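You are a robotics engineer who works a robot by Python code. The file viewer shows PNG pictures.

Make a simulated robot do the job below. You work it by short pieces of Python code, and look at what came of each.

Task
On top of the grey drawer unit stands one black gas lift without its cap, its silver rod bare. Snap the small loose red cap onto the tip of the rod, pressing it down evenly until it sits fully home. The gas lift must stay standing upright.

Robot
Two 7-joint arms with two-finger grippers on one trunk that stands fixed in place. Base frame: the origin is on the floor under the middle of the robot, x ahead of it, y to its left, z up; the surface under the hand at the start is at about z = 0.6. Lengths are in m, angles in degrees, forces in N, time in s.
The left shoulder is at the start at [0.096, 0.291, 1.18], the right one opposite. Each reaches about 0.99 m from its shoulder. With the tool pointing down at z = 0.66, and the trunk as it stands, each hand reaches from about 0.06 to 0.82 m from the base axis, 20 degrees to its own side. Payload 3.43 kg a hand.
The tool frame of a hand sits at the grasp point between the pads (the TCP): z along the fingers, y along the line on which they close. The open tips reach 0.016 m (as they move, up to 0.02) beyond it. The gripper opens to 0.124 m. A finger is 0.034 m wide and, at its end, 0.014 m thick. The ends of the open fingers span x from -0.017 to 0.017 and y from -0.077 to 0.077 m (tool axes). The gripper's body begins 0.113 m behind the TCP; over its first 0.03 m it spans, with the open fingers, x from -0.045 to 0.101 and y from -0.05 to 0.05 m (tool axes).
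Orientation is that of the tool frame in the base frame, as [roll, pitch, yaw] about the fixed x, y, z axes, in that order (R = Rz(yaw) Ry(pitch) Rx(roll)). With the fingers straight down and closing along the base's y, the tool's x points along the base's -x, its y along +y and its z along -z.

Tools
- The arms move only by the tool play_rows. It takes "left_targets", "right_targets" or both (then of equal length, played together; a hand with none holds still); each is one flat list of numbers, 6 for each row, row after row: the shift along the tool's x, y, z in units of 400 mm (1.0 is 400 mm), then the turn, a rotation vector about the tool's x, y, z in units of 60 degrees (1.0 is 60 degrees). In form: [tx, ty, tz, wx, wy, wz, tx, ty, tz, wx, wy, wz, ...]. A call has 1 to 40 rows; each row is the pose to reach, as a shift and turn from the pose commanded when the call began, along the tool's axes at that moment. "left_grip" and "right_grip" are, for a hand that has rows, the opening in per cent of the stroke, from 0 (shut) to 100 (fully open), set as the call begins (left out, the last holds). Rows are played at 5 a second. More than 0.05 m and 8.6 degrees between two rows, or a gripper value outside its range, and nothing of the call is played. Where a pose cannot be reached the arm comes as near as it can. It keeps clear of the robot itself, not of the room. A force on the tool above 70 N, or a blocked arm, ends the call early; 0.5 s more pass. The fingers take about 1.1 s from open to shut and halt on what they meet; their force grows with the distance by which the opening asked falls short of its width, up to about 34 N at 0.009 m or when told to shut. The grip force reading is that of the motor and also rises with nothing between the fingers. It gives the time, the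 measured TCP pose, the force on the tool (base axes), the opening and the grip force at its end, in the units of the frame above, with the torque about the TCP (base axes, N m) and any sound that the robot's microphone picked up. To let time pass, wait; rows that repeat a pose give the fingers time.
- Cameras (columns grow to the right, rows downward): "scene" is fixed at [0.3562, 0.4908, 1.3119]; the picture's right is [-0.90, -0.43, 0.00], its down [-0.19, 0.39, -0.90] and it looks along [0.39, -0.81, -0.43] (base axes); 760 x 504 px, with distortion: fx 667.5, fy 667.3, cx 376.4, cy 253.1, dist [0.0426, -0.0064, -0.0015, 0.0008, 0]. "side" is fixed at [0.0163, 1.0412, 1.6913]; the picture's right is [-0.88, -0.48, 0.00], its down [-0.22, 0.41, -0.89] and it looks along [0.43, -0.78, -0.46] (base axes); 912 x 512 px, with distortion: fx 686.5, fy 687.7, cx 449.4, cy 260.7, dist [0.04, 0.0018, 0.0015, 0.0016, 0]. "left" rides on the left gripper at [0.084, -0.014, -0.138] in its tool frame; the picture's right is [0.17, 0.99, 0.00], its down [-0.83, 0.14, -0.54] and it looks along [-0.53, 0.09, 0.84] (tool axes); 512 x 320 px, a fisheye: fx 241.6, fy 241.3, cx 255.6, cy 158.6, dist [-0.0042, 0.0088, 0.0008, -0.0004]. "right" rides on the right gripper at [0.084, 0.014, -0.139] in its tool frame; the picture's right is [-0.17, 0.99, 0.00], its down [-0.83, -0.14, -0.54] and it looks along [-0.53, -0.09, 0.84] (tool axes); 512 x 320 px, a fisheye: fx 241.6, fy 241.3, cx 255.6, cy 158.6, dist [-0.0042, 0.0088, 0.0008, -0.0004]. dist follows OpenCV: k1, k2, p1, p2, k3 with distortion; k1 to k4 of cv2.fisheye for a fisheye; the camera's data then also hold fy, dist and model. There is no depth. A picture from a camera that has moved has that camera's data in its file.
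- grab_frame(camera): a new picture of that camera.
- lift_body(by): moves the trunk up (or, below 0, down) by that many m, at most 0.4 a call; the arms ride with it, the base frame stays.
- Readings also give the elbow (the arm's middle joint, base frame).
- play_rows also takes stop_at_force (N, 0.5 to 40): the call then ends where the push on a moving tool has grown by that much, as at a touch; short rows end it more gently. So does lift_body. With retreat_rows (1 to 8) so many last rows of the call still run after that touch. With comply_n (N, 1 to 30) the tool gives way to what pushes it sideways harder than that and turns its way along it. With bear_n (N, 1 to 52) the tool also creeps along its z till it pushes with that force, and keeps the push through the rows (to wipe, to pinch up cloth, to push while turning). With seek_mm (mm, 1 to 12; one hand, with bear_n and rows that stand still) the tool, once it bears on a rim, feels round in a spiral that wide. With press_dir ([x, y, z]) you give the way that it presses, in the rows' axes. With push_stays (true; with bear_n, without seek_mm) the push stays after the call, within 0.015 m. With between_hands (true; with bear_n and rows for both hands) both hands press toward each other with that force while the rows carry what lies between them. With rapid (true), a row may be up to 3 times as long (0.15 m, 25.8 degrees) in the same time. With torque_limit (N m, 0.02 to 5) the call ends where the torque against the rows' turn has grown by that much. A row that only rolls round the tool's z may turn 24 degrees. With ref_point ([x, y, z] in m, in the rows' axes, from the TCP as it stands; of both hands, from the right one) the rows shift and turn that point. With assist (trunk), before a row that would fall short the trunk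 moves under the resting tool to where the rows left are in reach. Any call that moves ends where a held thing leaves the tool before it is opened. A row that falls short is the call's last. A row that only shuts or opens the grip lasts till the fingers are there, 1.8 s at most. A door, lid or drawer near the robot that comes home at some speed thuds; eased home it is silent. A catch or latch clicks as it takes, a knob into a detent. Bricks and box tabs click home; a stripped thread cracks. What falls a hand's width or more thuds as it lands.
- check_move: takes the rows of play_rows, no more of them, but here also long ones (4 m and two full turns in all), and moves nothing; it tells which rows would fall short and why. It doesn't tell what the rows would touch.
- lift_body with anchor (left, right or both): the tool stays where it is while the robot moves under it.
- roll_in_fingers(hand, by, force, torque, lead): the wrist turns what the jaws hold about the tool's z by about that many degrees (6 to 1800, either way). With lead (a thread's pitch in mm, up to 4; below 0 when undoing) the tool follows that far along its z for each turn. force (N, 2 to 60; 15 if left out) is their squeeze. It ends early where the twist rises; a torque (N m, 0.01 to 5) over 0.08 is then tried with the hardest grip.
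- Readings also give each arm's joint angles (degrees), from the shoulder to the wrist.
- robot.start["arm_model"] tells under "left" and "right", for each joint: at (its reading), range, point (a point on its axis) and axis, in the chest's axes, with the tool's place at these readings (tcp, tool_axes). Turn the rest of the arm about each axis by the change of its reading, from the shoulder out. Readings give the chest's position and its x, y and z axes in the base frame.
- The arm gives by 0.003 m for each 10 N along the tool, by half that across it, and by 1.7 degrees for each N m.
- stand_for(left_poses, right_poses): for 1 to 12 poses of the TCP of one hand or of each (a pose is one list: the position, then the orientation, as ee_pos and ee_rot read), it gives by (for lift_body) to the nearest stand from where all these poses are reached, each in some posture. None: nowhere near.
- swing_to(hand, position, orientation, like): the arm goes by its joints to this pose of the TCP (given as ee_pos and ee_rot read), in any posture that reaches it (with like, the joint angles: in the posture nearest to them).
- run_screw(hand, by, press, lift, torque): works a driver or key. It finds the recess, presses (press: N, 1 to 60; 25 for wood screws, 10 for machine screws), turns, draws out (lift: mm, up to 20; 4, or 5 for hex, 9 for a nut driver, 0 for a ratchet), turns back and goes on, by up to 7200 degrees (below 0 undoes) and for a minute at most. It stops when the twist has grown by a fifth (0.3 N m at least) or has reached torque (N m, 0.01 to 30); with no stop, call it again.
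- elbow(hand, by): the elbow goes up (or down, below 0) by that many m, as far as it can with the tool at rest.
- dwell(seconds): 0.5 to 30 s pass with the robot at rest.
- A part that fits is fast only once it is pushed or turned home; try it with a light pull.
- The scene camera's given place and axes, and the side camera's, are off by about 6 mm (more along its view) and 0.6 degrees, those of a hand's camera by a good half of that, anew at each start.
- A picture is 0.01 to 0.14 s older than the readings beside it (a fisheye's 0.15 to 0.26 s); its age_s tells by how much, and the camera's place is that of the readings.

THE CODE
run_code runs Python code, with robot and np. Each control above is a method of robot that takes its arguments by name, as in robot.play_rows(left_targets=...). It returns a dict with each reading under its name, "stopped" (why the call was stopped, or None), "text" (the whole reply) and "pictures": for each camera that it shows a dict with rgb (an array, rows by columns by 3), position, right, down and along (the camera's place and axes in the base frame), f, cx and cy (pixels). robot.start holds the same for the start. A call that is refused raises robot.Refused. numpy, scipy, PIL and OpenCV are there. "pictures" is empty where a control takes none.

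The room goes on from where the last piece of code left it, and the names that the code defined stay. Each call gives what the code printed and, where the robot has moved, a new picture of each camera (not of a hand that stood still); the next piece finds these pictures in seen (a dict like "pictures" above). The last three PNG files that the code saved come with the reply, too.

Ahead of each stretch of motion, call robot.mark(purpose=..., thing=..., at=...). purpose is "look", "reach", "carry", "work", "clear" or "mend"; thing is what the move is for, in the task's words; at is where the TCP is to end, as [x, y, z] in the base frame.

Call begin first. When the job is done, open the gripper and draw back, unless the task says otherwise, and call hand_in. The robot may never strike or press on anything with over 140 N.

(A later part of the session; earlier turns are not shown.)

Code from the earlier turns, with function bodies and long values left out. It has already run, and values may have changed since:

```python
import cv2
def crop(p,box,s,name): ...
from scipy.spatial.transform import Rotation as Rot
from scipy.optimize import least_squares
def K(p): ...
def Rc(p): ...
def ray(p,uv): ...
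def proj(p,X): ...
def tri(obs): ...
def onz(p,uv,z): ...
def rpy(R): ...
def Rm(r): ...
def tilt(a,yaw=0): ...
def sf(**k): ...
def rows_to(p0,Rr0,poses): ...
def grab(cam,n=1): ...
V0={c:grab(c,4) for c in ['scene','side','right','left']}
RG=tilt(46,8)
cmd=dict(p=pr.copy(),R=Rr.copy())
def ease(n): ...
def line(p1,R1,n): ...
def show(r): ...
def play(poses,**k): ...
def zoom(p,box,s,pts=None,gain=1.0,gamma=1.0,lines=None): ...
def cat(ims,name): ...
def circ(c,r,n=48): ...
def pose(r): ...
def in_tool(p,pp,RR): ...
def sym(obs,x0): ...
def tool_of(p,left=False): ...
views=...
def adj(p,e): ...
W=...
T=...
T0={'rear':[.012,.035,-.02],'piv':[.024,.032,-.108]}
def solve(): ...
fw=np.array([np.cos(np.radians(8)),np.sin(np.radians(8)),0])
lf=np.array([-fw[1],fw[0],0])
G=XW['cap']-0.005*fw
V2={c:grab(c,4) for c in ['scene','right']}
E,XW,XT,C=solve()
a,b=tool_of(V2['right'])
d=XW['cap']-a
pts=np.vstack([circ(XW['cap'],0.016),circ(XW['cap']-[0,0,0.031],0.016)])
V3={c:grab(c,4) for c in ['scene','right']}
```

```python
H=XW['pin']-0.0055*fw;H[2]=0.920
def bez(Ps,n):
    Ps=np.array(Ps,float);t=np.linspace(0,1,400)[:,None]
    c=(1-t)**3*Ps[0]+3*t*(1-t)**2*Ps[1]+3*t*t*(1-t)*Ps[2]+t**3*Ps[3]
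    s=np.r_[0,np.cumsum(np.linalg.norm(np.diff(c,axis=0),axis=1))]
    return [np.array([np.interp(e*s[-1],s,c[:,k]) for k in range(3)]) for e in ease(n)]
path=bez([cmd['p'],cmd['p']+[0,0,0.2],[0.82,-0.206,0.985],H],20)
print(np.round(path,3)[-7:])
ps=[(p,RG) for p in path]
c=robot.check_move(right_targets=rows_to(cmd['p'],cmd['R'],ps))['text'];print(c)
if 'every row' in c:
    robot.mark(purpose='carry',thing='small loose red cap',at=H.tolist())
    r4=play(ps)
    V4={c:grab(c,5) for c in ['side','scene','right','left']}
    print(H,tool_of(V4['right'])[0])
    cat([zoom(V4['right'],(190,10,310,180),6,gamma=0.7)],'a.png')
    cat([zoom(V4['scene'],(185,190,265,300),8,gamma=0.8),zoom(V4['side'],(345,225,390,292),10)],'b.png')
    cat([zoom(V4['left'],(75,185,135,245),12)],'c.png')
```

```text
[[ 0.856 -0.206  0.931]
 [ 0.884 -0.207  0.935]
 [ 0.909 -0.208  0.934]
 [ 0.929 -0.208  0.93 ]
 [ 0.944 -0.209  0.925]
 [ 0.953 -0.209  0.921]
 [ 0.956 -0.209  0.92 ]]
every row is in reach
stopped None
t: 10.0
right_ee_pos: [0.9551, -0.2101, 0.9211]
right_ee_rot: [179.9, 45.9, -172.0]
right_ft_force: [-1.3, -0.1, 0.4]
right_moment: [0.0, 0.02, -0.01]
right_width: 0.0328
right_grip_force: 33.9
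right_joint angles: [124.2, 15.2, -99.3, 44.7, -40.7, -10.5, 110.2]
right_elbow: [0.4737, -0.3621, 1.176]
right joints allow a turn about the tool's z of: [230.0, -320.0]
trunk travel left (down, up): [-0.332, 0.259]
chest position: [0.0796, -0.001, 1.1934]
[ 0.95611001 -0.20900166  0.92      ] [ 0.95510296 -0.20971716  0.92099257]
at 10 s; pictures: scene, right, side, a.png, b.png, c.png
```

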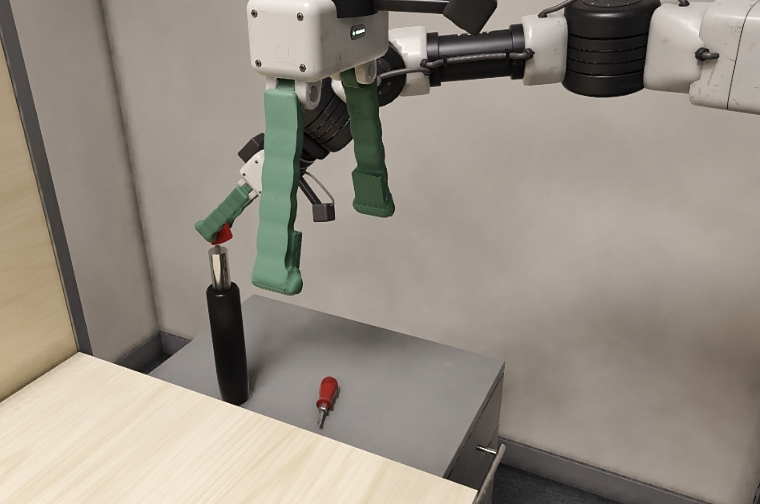

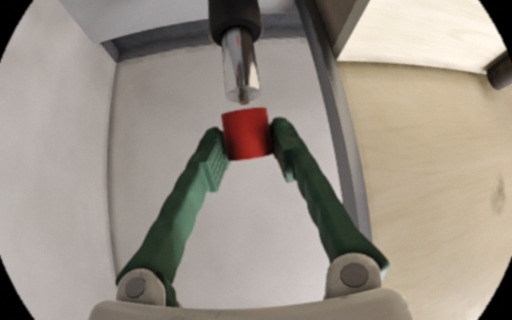

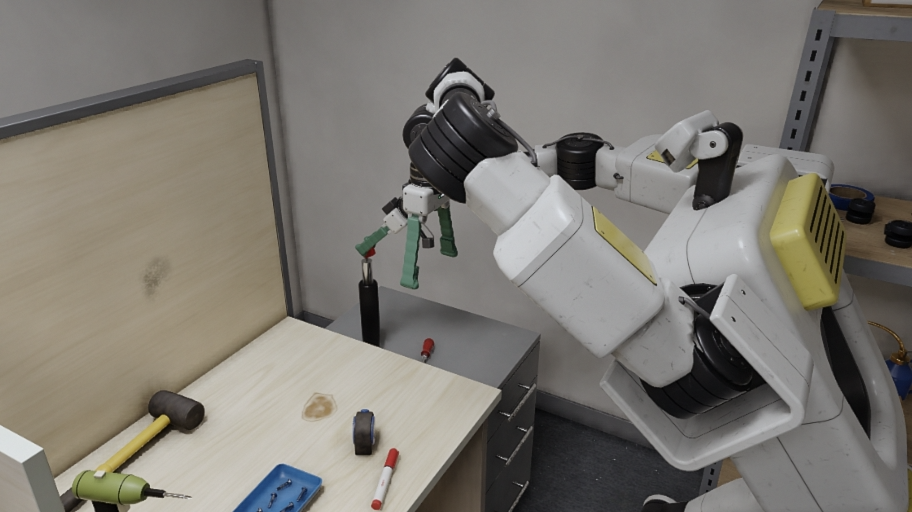

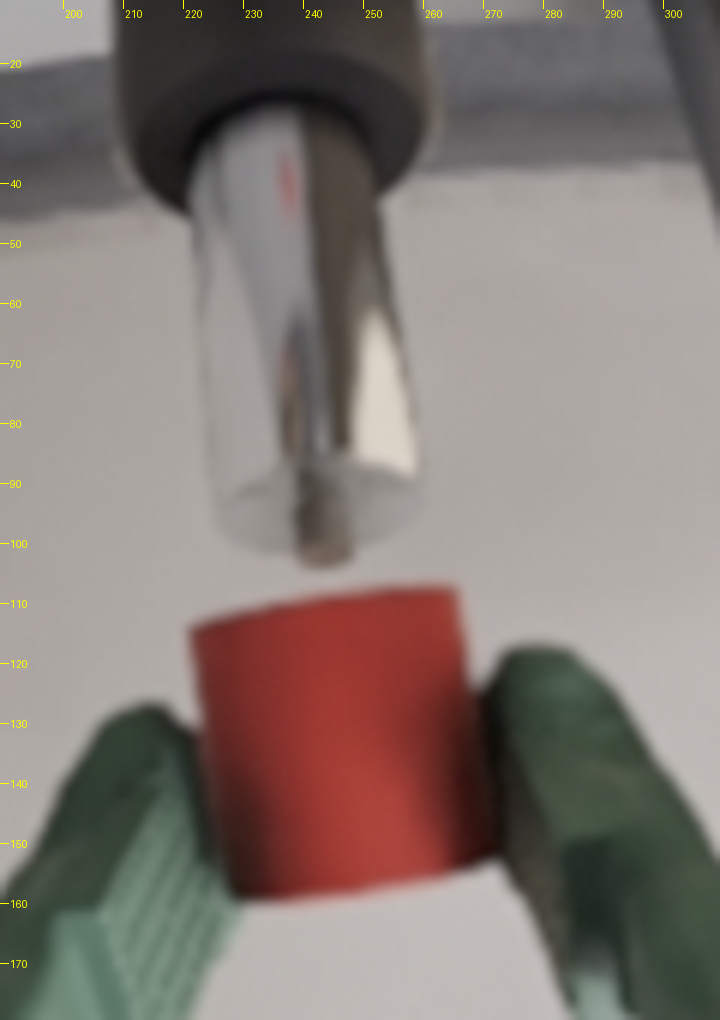

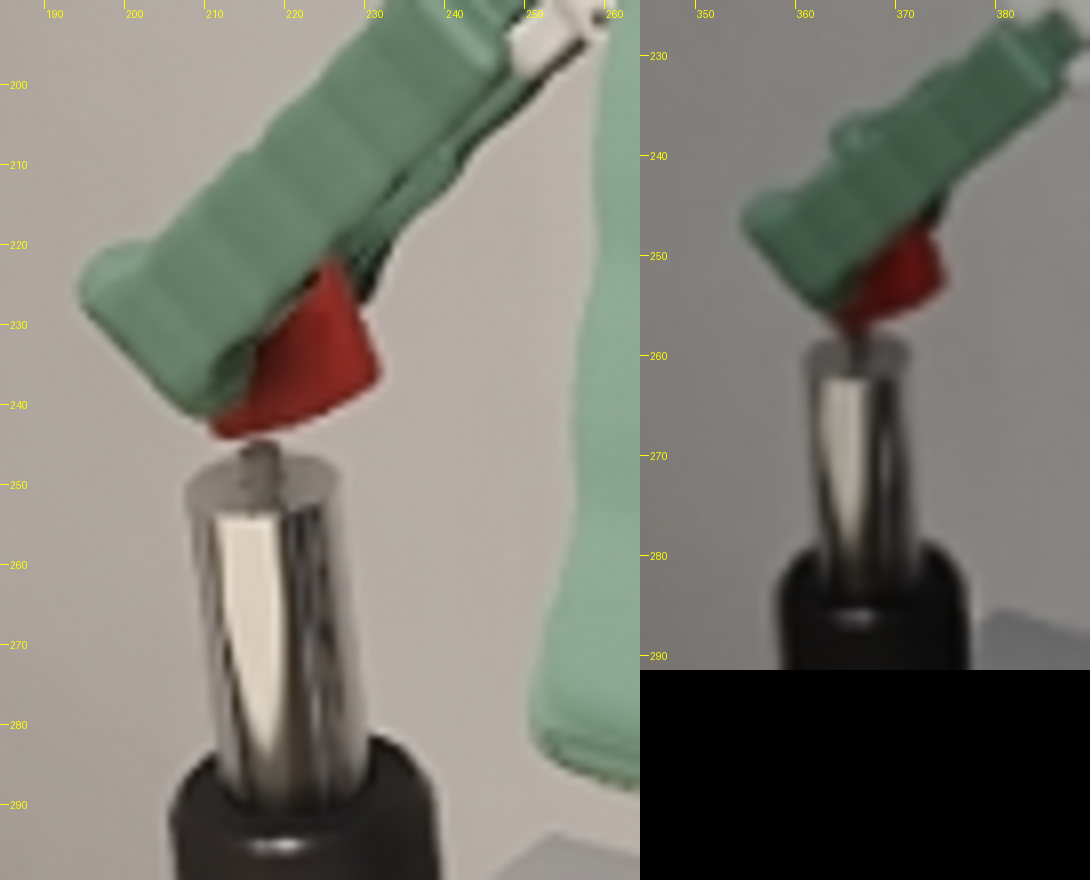

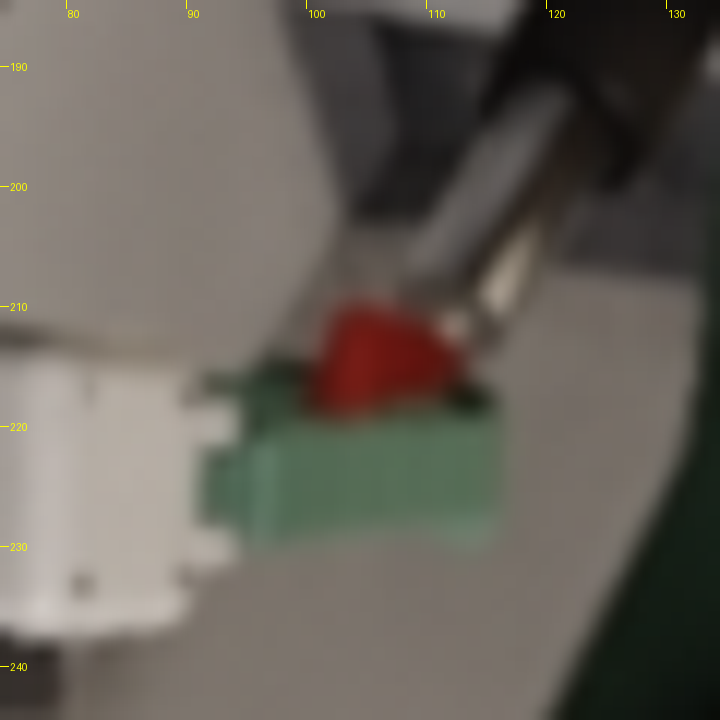

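```python
from scipy.ndimage import map_coordinates
from scipy.spatial import ConvexHull
views['r4']=('right',V4['right'])
W['pin'].append(('r4',(243.7,102.3),.4))
W['rod']=[('s',(217.3,250.0),.4),('d',(366.2,260.1),.4),('r4',(242.5,93.5),.5)]
E,XW,XT,C=solve()
def cam(V,c): return adj(V[c],E[c])
def cyl(x,n=90):
    # x: mouth centre(3), lean forward, lean left (rad), radius, height
    ax=np.array([0,0,1.])+np.tan(x[3])*fw+np.tan(x[4])*lf;ax/=np.linalg.norm(ax)
    u=np.cross(lf,ax);u/=np.linalg.norm(u);v=np.cross(ax,u)
    t=np.linspace(0,2*np.pi,n,endpoint=False)[:,None];ring=x[:3]+x[5]*(np.cos(t)*u+np.sin(t)*v)
    return np.vstack([ring,ring+ax*x[6]])
def sdist(p,x,pts):
    eq=ConvexHull(proj(p,cyl(x))).equations; return (pts@eq[:,:2].T+eq[:,2]).max(1)
def edges(p,x,rad):
    im=np.asarray(p['rgb'],float);c=proj(p,cyl(x)).mean(0);out=[]
    m=((im[...,0]>1.6*im[...,1])&(im[...,0]>35)).astype(np.uint8)
    yy,xx=np.mgrid[:m.shape[0],:m.shape[1]];m[np.hypot(xx-c[0],yy-c[1])>rad]=0
    cs,_=cv2.findContours(m,cv2.RETR_EXTERNAL,cv2.CHAIN_APPROX_NONE)
    if not cs: return np.zeros((0,2))
    g=cv2.GaussianBlur(im[...,1],(0,0),1.0);gy,gx=np.gradient(g)
    for u,v in max(cs,key=len)[:,0]:
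        n=np.array([gx[v,u],gy[v,u]]);L=np.linalg.norm(n)
        if L<8: continue
        n/=L;t=np.linspace(-2.5,3,56);q=np.array([u,v])+t[:,None]*n
        col=np.array([map_coordinates(im[...,k],[q[:,1],q[:,0]],order=1) for k in range(3)]).T
        o,i=col[-1],col[0]
        if o[0]<o[1]-2 or o[1]<105 or o[0]>1.25*o[1] or i[0]<1.5*i[1]: continue
        y=col@[.3,.59,.11];mid=(y[0]+y[-1])/2;k=np.argmax(y>mid)
        out.append(q[k-1]+(q[k]-q[k-1])*(mid-y[k-1])/(y[k]-y[k-1]))
    return np.array(out).reshape(-1,2)
def fitcap(V,x0,name='a.png'):
    cs={c:cam(V,c) for c in ['right','scene','side']}
    ed={c:edges(cs[c],x0,r) for c,r in [('right',45),('scene',25),('side',15)]}
    f=lambda x:np.concatenate([sdist(cs[c],x,ed[c])/.25 for c in cs if len(ed[c])]+[[(x[5]-.016)/.0003,(x[6]-.031)/.0005]])
    o=least_squares(f,x0,x_scale=[1e-3]*3+[.02,.02,1e-3,1e-3],loss='soft_l1',diff_step=None);x=o.x
    sd=np.sqrt(np.diag(np.linalg.inv(o.jac.T@o.jac)))
    d=x[:3]-XW['rod']
    print({c:len(e) for c,e in ed.items()},'rms',(o.fun.std()*.25).round(2))
    print('mouth-rod fw,lf,z mm',np.round([d@fw*1e3,d@lf*1e3,d[2]*1e3],1),'lean',np.degrees(x[3:5]).round(1),'+-',np.degrees(sd[3:5]).round(1),'r,h',x[5:].round(4))
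    ims=[]
    for c,h,s in [('right',45,6),('scene',22,10),('side',14,10)]:
        m=proj(cs[c],x[:3]+[0,0,.005])[0].astype(int)
        ims.append(zoom(cs[c],(m[0]-h*4//5,m[1]-h,m[0]+h*4//5,m[1]+h+8),s,proj(cs[c],np.vstack([cyl(x,30),circ(XW['rod'],.0137,24)])),gamma=.8))
    cat(ims,name);return x
x4=fitcap(V4,np.array([.956,-.209,.89,.28,0,.016,.031]))
```

```text
cap s [0.1 0.1]; cap r0 [0.1 0.1]; cap r1 [0.  0.2]; cap l [ 0.4 -0.1]; cap d [-0.1 -0.3]; cap r2 [-0.1 -0. ]; pin s [0. 0.]; pin d [ 0.  -0.1]; pin r0 [0.  0.1]; pin r1 [ 0.2 -0.1]; pin l [-0.7  0.6]; pin r4 [ 0.  -0.1]; sd s [ 0.1 -0.6]; sd r0 [0.2 0.2]; sd r1 [-0.  -0.6]; sd l [ 0.6 -0.3]; c1 s [-0.3 -0.2]; c1 r0 [-0.2 -0.4]; c1 d [0.1 0.1]; c2 s [ 0.  -0.2]; c2 r0 [0.2 0. ]; c2 d [-0.4  0.2]; c2 l [-1.6 -1.1]; dc s [-0.1  0.1]; dc d [ 0.9 -0.2]; dc l [0.2 0.4]; rod s [0.1 0.1]; rod d [-0.1  0.1]; rod r4 [-0.   0.1]; rear r1 [0.1 0.2]; rear r1 [-0.4  0.4]; rear r1 [ 1.2 -0.4]; rear s [-2.1  1.1]; rear s [-0.1  1. ]; rear s [ 0.3 -0.8]; rear s [-0.7  0.3]; rear s [-0.1 -0.3]; rear s [ 1.2 -0.7]; piv r1 [-0.1  0.3]; piv r1 [-0.1 -0.4]; piv s [0.1 0.6]; piv s [-0.2  0.4]; piv s [ 0.5 -0.1]; piv s [ 0.9 -0.1]; s1 s [-0.3  0.1]; s1 s [-0.  -0.1]; s1 s [0. 0.]; s1 s [0. 0.]; s1 s [-0.  -0.1]; s1 s [ 0.  -0.4]; s2 s [-0.   0.1]; s2 s [ 0.1 -0. ]; s2 s [-0. -0.]; s2 s [-0.1 -0. ]; 
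scene [-0.9 -1.   8.3] [-1.16 -0.44 -0.03]
side [ 0.1 -0.3  0.1] [-0.18 -0.41 -0.29]
left [ 1.5  2.2 -6.5] [-0.25 -0.    0.12]
right [ 4.2  0.6 -2.7] [-0.19  0.43  0.03]
cap [ 0.6798 -0.1986  0.6319] [0.0014 0.0007 0.0013]
pin [ 0.9616 -0.2083  0.8798] [0.0014 0.0008 0.0012]
sd [ 0.7971 -0.2003  0.6094] [0.0021 0.0017 0.0024]
c1 [ 1.1438 -0.5138  0.5939] [0.0037 0.0038 0.0032]
c2 [ 0.5911 -0.5072  0.5939] [0.0021 0.0035 0.0032]
dc [ 0.5014 -0.052   0.746 ] [0.0019 0.0037 0.0045]
rod [ 0.9619 -0.2084  0.8722] [0.0016 0.0008 0.0013]
{'rear': array([ 0.0115,  0.0358, -0.0218]), 'piv': array([ 0.0132,  0.0383, -0.1059]), 's1': array([ 0.015 ,  0.0514, -0.1232]), 's2': array([ 0.0151,  0.0512, -0.1502])}
{'right': 114, 'scene': 28, 'side': 12} rms 0.2
mouth-rod fw,lf,z mm [-9.5  0.  19.1] lean [17.3  0.2] +- [0.5 0.2] r,h [0.0161 0.0323]
at 10 s; pictures: a.png
```

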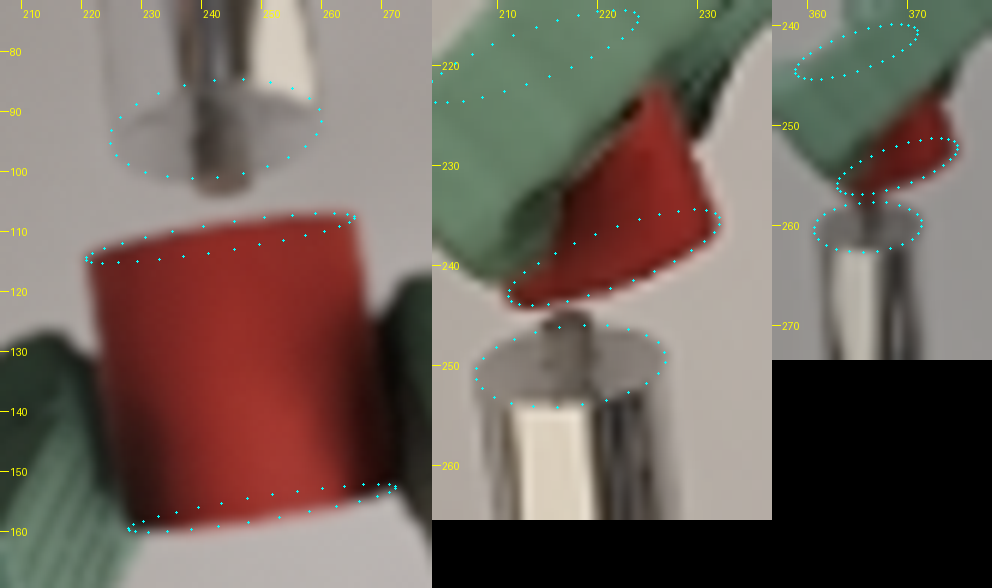

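```python
def align(x,V,h,n,extra=0.0):
    a,_=tool_of(V['right'])
    rv=-(x[3]+extra)*lf
    goal=XW['rod']+[0,0,h];out=[]
    for s in ease(n):
        dR=Rot.from_rotvec(rv*s).as_matrix();m=x[:3]+(goal-x[:3])*s
        out.append((cmd['p']+(m+dR@(a-x[:3])-a),dR@cmd['R']))
    return out
ps=align(x4,V4,0.010,5)
c=robot.check_move(right_targets=rows_to(cmd['p'],cmd['R'],ps))['text'];print(c,ps[-1][0])
if 'every row' in c:
    robot.mark(purpose='carry',thing='small loose red cap',at=ps[-1][0].tolist())
    r5=play(ps)
    V5={c:grab(c,3) for c in ['side','scene','right']}
    x5=fitcap(V5,np.r_[XW['rod']+[0,0,.01],0,0,.016,.032])
    print(robot.grab_frame(camera='side')['text'])
```

```text
every row is in reach [ 0.95665727 -0.20893776  0.91028582]
stopped None
t: 11.4
right_ee_pos: [0.9566, -0.2095, 0.9119]
right_ee_rot: [179.6, 63.2, -172.6]
right_ft_force: [-0.4, -0.5, -0.2]
right_moment: [0.01, 0.0, -0.01]
right_width: 0.0328
right_grip_force: 33.8
right_joint angles: [119.4, 24.3, -104.7, 62.6, -15.3, -25.8, 109.1]
right_elbow: [0.4587, -0.4198, 1.1424]
right joints allow a turn about the tool's z of: [190.0, -310.0]
trunk travel left (down, up): [-0.332, 0.259]
chest position: [0.0805, -0.0001, 1.1917]
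{'right': 111, 'scene': 11, 'side': 5} rms 0.33
mouth-rod fw,lf,z mm [-0.3 -0.3 11.9] lean [-0.6  0.3] +- [0.6 0.2] r,h [0.016  0.0319]
taken
at 11 s; pictures: scene, right, side, a.png
```

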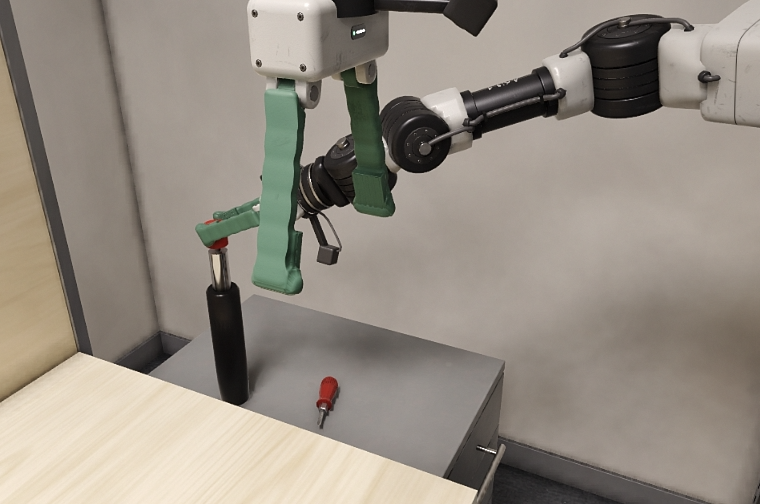

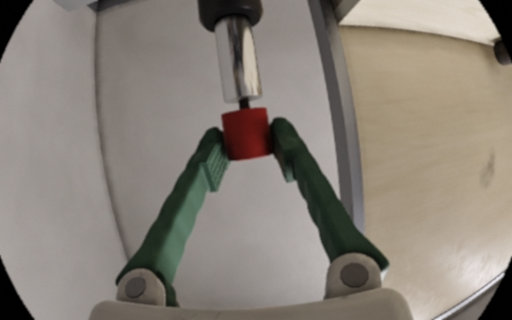

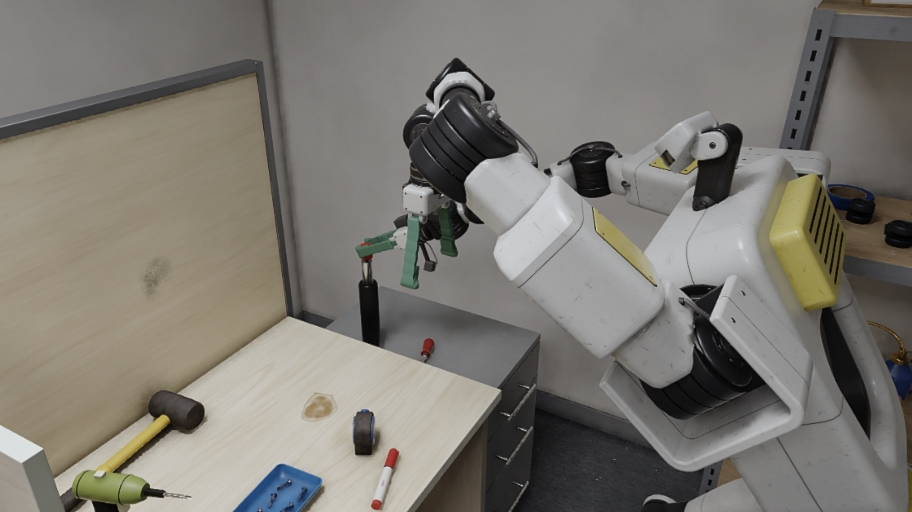

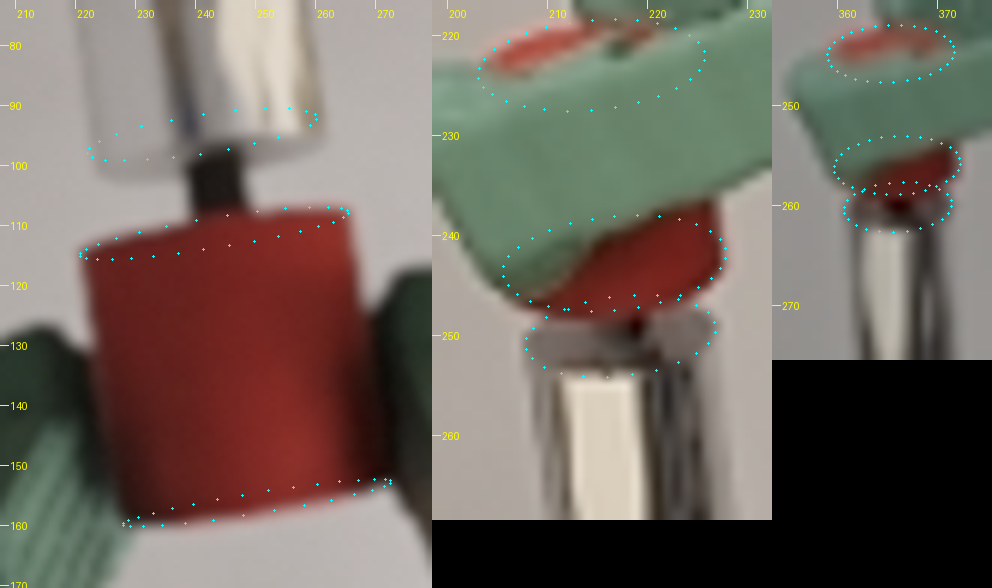

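```python
def row_edges(p,v,u0,u1,ch=None):
    im=np.asarray(p['rgb'],float);y=im@[.3,.59,.11];r=y[v];g=np.abs(np.gradient(r));out=[]
    for u in(u0,u1):
        u=int(round(u));k=u-2+np.argmax(g[u-2:u+3]);a,b,c=g[k-1:k+2];out.append(k+.5*(a-c)/(a-2*b+c))
    return np.round(out+[np.mean(out),out[1]-out[0]],2)
cat([zoom(V5['right'],(190,0,290,170),6)],'a.png')
cat([zoom(V5['scene'],(195,210,245,295),12)],'b.png')
for v in range(30,96,8): print('rod',v,row_edges(V5['right'],v,216+(v-30)*.105,252+(v-30)*.14))
for v in range(115,128,3): print('cap',v,row_edges(V5['right'],v,221+(v-115)*.14,266.5+(v-115)*.14))
for v in range(99,108,2): print('pin',v,row_edges(V5['right'],v,238.5,248))
for v in range(252,282,5): print('s rod',v,row_edges(V5['scene'],v,207.7+(v-252)*.13,227+(v-252)*.1))
for v in range(237,245): print('s cap',v,row_edges(V5['scene'],v,227,227))
```

```text
rod 30 [214.23 252.01 233.12  37.79]
rod 38 [214.79 251.31 233.05  36.52]
rod 46 [215.55 253.   234.27  37.45]
rod 54 [216.77 253.97 235.37  37.2 ]
rod 62 [217.91 255.07 236.49  37.16]
rod 70 [218.97 255.91 237.44  36.94]
rod 78 [220.07 256.72 238.4   36.66]
rod 86 [221.04 273.64 247.34  52.6 ]
rod 94 [222.15 261.83 241.99  39.68]
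cap 115 [221.04 266.95 243.99  45.92]
cap 118 [221.14 267.4  244.27  46.26]
cap 121 [221.88 267.52 244.7   45.65]
cap 124 [222.08 270.86 246.47  48.78]
cap 127 [222.5  269.05 245.77  46.55]
pin 99 [238.8  248.24 243.52   9.44]
pin 101 [238.26 248.24 243.25   9.98]
pin 103 [238.78 248.3  243.54   9.52]
pin 105 [238.91 248.77 243.84   9.86]
pin 107 [239.02 249.24 244.13  10.22]
s rod 252 [207.94 225.49 216.72  17.55]
s rod 257 [208.36 226.07 217.21  17.71]
s rod 262 [209.46 226.04 217.75  16.58]
s rod 267 [211.41 226.53 218.97  15.12]
s rod 272 [212.13 227.14 219.63  15.01]
s rod 277 [213.02 227.93 220.48  14.91]
s cap 237 [227.14 227.14 227.14   0.  ]
s cap 238 [227.2 227.2 227.2   0. ]
s cap 239 [227.31 227.31 227.31   0.  ]
s cap 240 [227.4 227.4 227.4   0. ]
s cap 241 [227.69 227.69 227.69   0.  ]
s cap 242 [227.74 227.74 227.74   0.  ]
s cap 243 [227.78 227.78 227.78   0.  ]
s cap 244 [227.27 227.27 227.27   0.  ]
at 11 s; pictures: a.png, b.png
```

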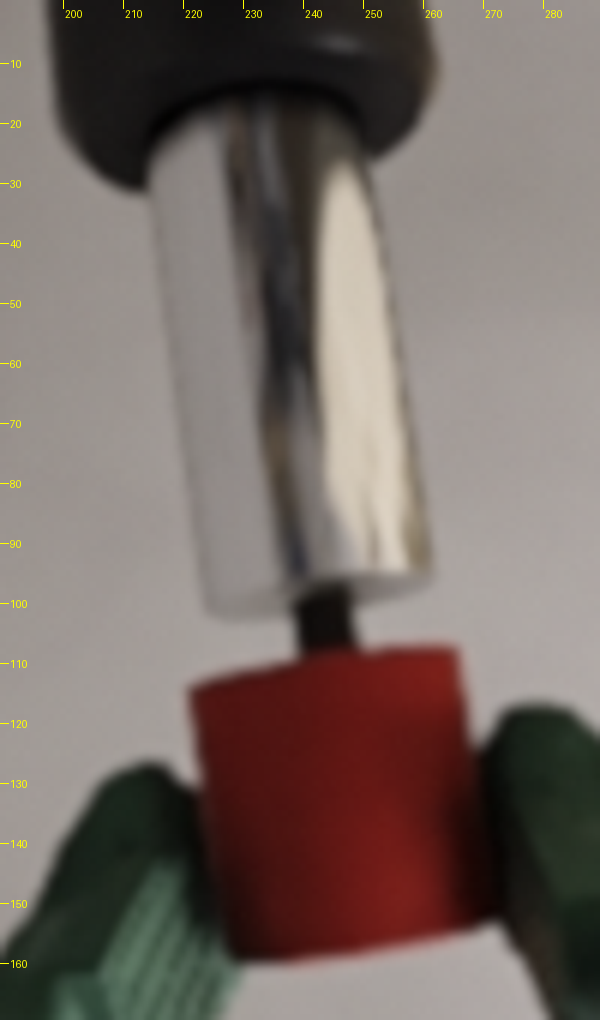

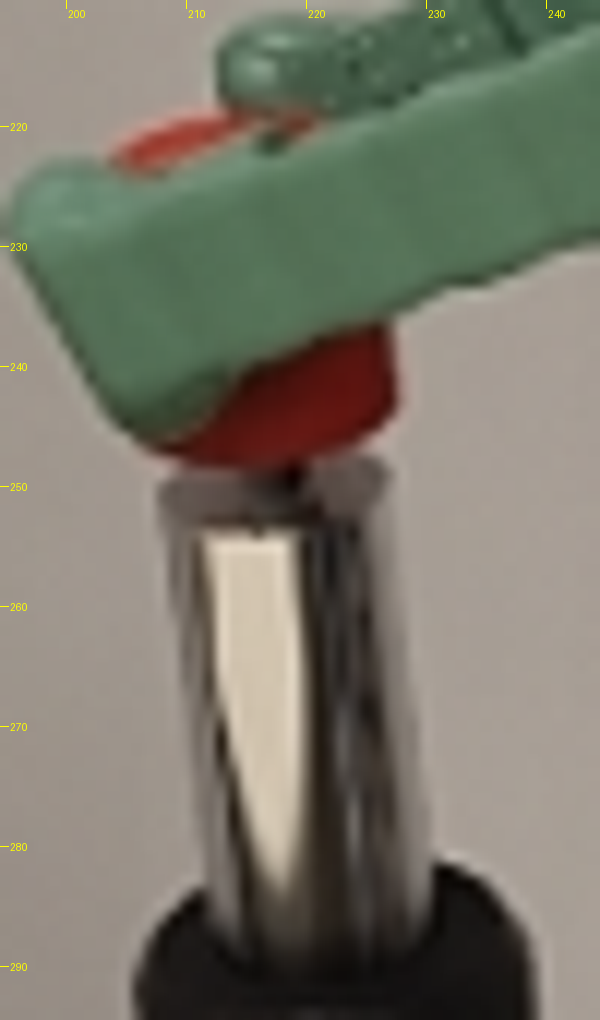

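```python
p5=cmd['p'].copy();cor=-0.00045*fw+0.00075*lf
dz=np.cumsum([.002,.002,.002]+[.0013]*5+[.0017]*16)
ps=[(p5+cor*min(1,(i+1)/2)-[0,0,d],cmd['R']) for i,d in enumerate(dz)]
robot.mark(purpose='carry',thing='small loose red cap onto the tip of the rod',at=(p5+cor-[0,0,.031]).tolist())
r6=play(ps,stop_at_force=3)
V6={c:grab(c,3) for c in ['side','scene','right']}
cat([zoom(V6['right'],(190,0,300,180),6,gamma=.8)],'a.png')
cat([zoom(V5['scene'],(190,210,250,310),8),zoom(V6['scene'],(190,210,250,310),8)],'b.png')
```

```text
stopped stopped in row 21 (right hand): the force on the tool changed by as much as was asked; the commanded pose now lies on the row's line, as far along as the tool got
t: 16.1
right_ee_pos: [0.9547, -0.2096, 0.8803]
right_ee_rot: [179.6, 63.2, -172.6]
right_ft_force: [0.1, 1.0, 0.3]
right_moment: [0.01, -0.02, 0.0]
right_width: 0.0328
right_grip_force: 34.3
right_joint angles: [117.1, 23.0, -106.4, 60.3, -12.1, -25.3, 108.7]
right_elbow: [0.4591, -0.4108, 1.1244]
right joints allow a turn about the tool's z of: [190.0, -310.0]
trunk travel left (down, up): [-0.332, 0.259]
chest position: [0.0804, -0.0, 1.1917]
stopped in row 21 (right hand): the force on the tool changed by as much as was asked; the commanded pose now lies on the row's line, as far along as the tool got
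at 16 s; pictures: scene, right, side, a.png, b.png
```

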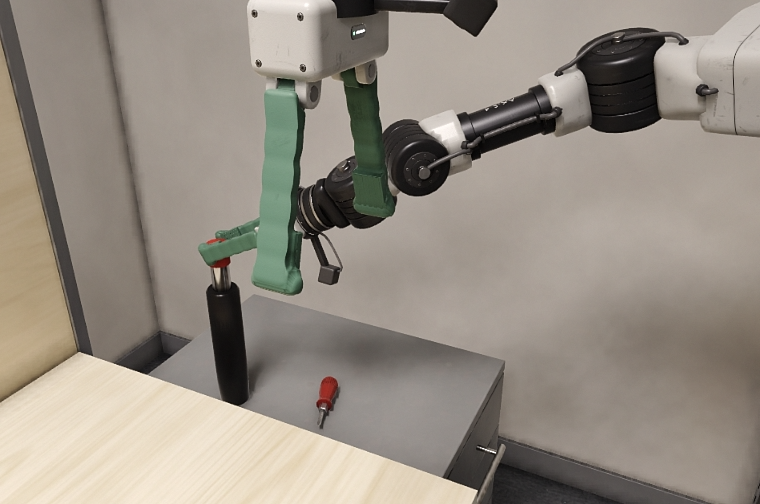

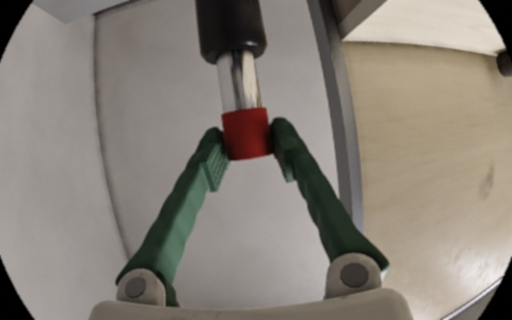

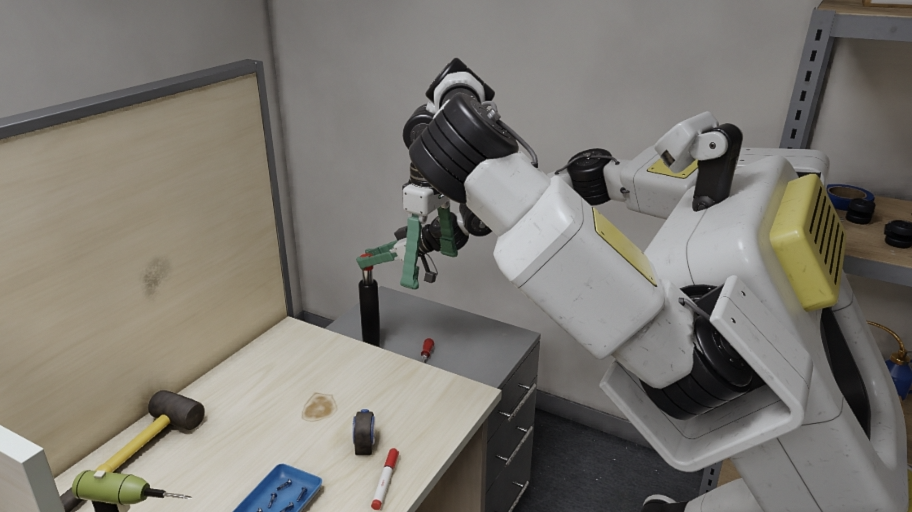

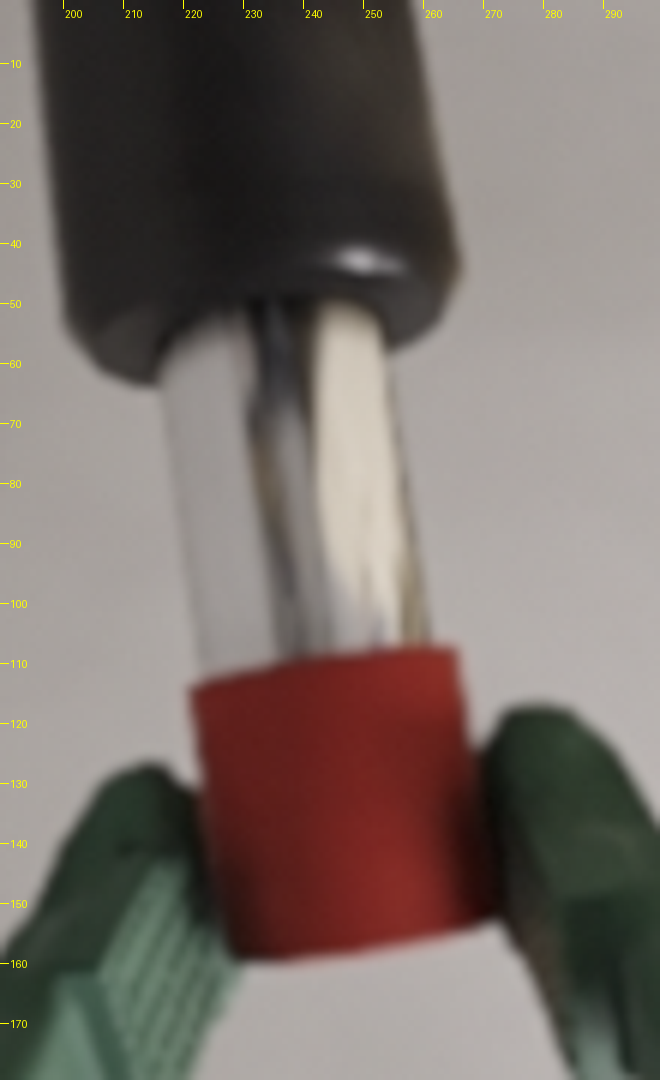

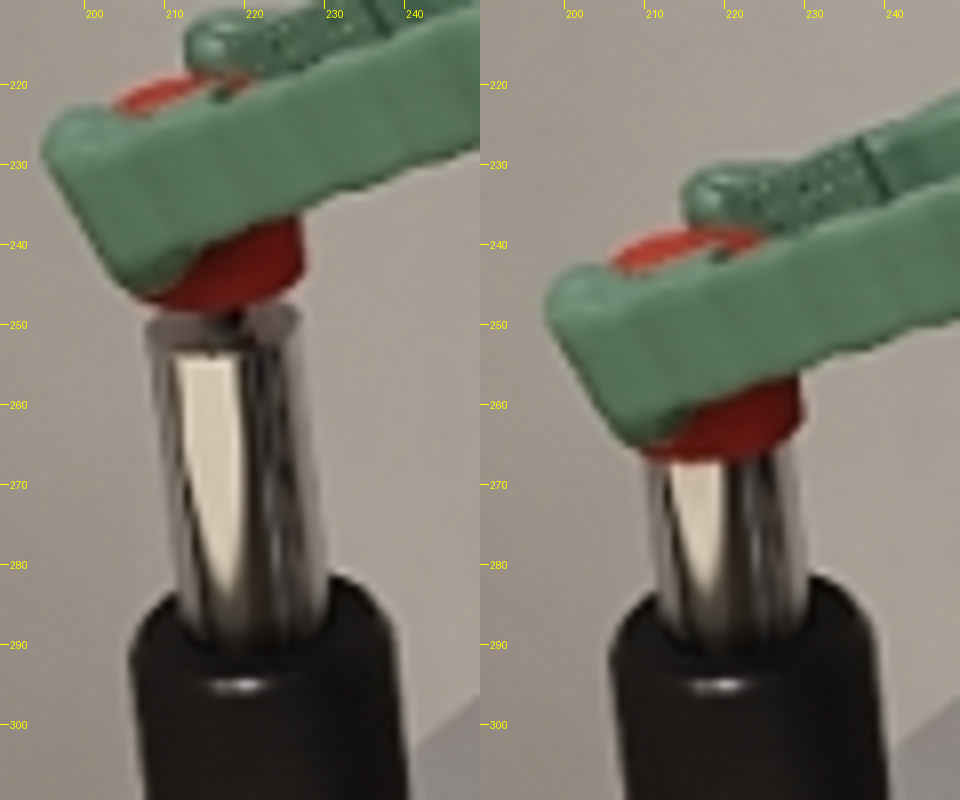

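```python
cmd['p']=p5+cor-[0,0,0.031];p6=cmd['p'].copy()
ps=[(p6-0.0004*lf*min(1,i/2)+0.0006*i*(0.2*fw-np.array([0,0,1.])),cmd['R']) for i in range(1,14)]
robot.mark(purpose='work',thing='small loose red cap, pressed home on the rod',at=(p6-[0,0,.002]).tolist())
r7=play(ps,stop_at_force=32)
V7={c:grab(c,3) for c in ['side','scene','right']}
cat([zoom(V6['right'],(190,20,300,180),5,gamma=.8),zoom(V7['right'],(190,20,300,180),5,gamma=.8)],'a.png')
cat([zoom(V6['scene'],(190,210,250,310),8),zoom(V7['scene'],(190,210,250,310),8)],'b.png')
```

```text
stopped None
t: 18.8
right_ee_pos: [0.9559, -0.2095, 0.8798]
right_ee_rot: [179.9, 63.5, -172.3]
right_ft_force: [-1.7, -0.2, 9.8]
right_moment: [-0.12, -0.04, 0.02]
right_width: 0.0328
right_grip_force: 34.1
right_joint angles: [116.5, 22.7, -106.2, 59.4, -11.4, -25.2, 108.1]
right_elbow: [0.4592, -0.4084, 1.122]
right joints allow a turn about the tool's z of: [190.0, -310.0]
trunk travel left (down, up): [-0.332, 0.259]
chest position: [0.0778, 0.0, 1.1936]
heard: snap
at 19 s; pictures: scene, side, a.png, b.png
```

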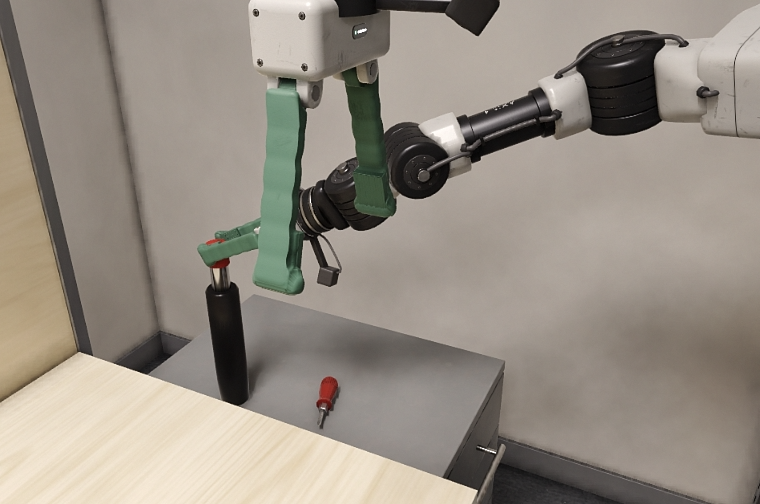

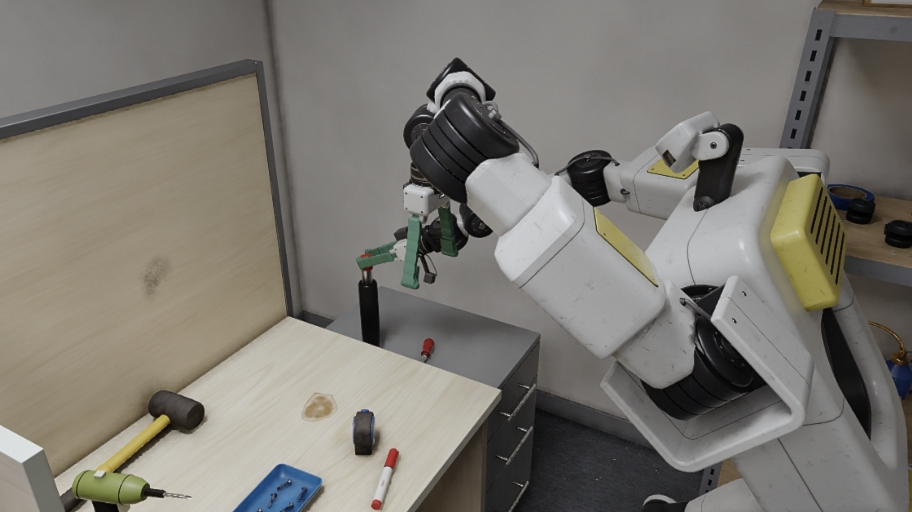

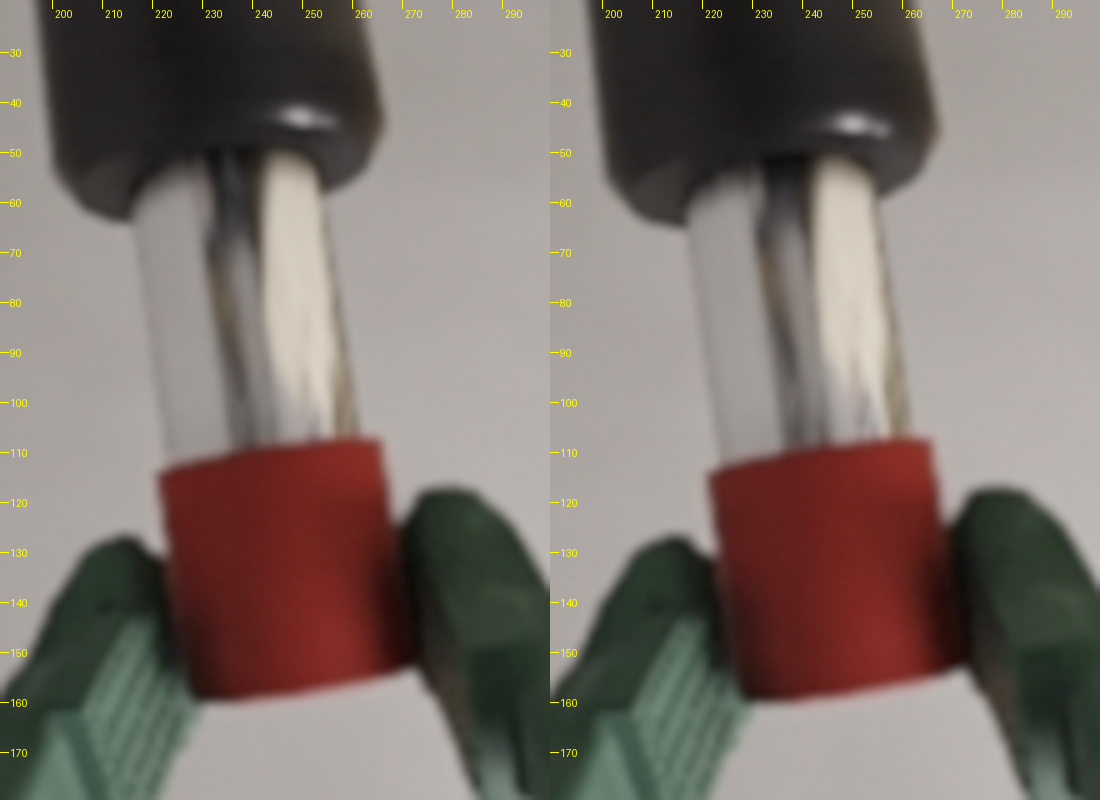

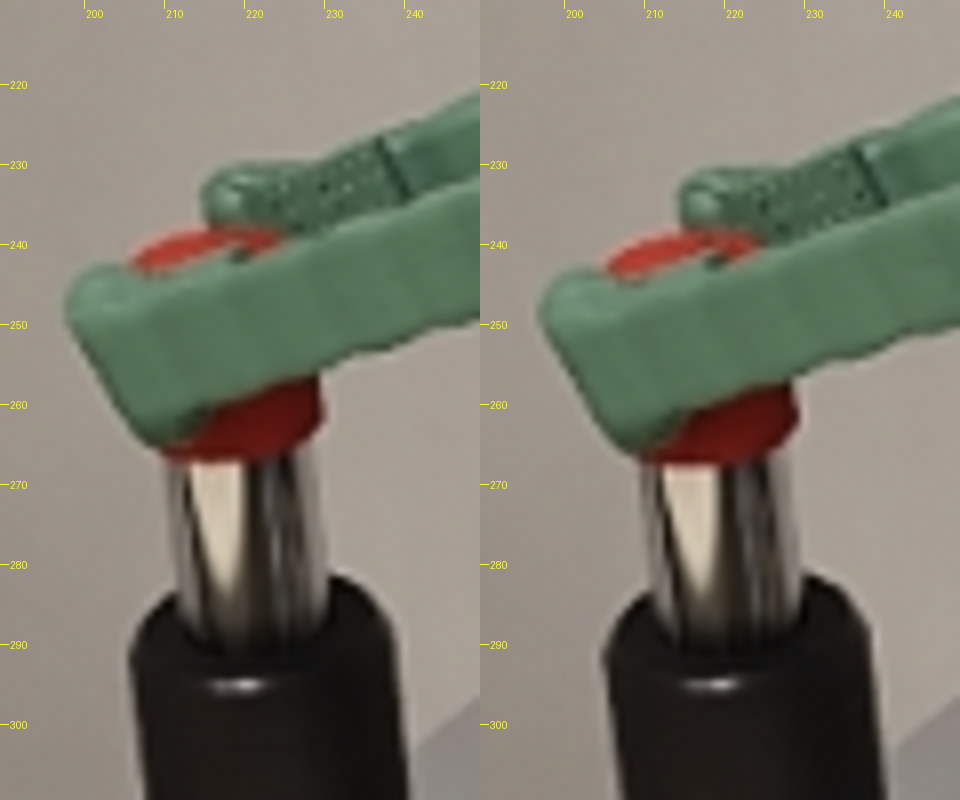

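```python
seat=p6-0.0004*lf-[0,0,0.001]
up=seat+[0,0,0.003]
robot.mark(purpose='work',thing='small loose red cap, light pull to check it',at=up.tolist())
ps=line(up,cmd['R'],5);ps+=[ps[-1]]*2
r8=play(ps)
V8={c:grab(c,3) for c in ['side','scene','right']}
cat([zoom(V7['right'],(190,20,300,180),5,gamma=.8),zoom(V8['right'],(190,20,300,180),5,gamma=.8)],'a.png')
cat([zoom(V[ 'scene'],(190,220,260,410),5) for V in (V0,V7,V8)],'b.png')
```

```text
stopped None
t: 20.5
right_ee_pos: [0.9556, -0.2094, 0.8792]
right_ee_rot: [179.7, 62.9, -172.3]
right_ft_force: [0.7, -0.5, -7.0]
right_mean force: [0.79, -0.23, -5.58]
right_moment: [-0.05, 0.02, 0.02]
right_width: 0.0328
right_grip_force: 33.3
right_joint angles: [116.8, 23.2, -105.7, 60.3, -12.4, -25.3, 108.2]
right_elbow: [0.4579, -0.4145, 1.1245]
right joints allow a turn about the tool's z of: [190.0, -310.0]
trunk travel left (down, up): [-0.332, 0.259]
chest position: [0.0821, 0.0, 1.1921]
at 20 s; pictures: scene, side, a.png, b.png
```

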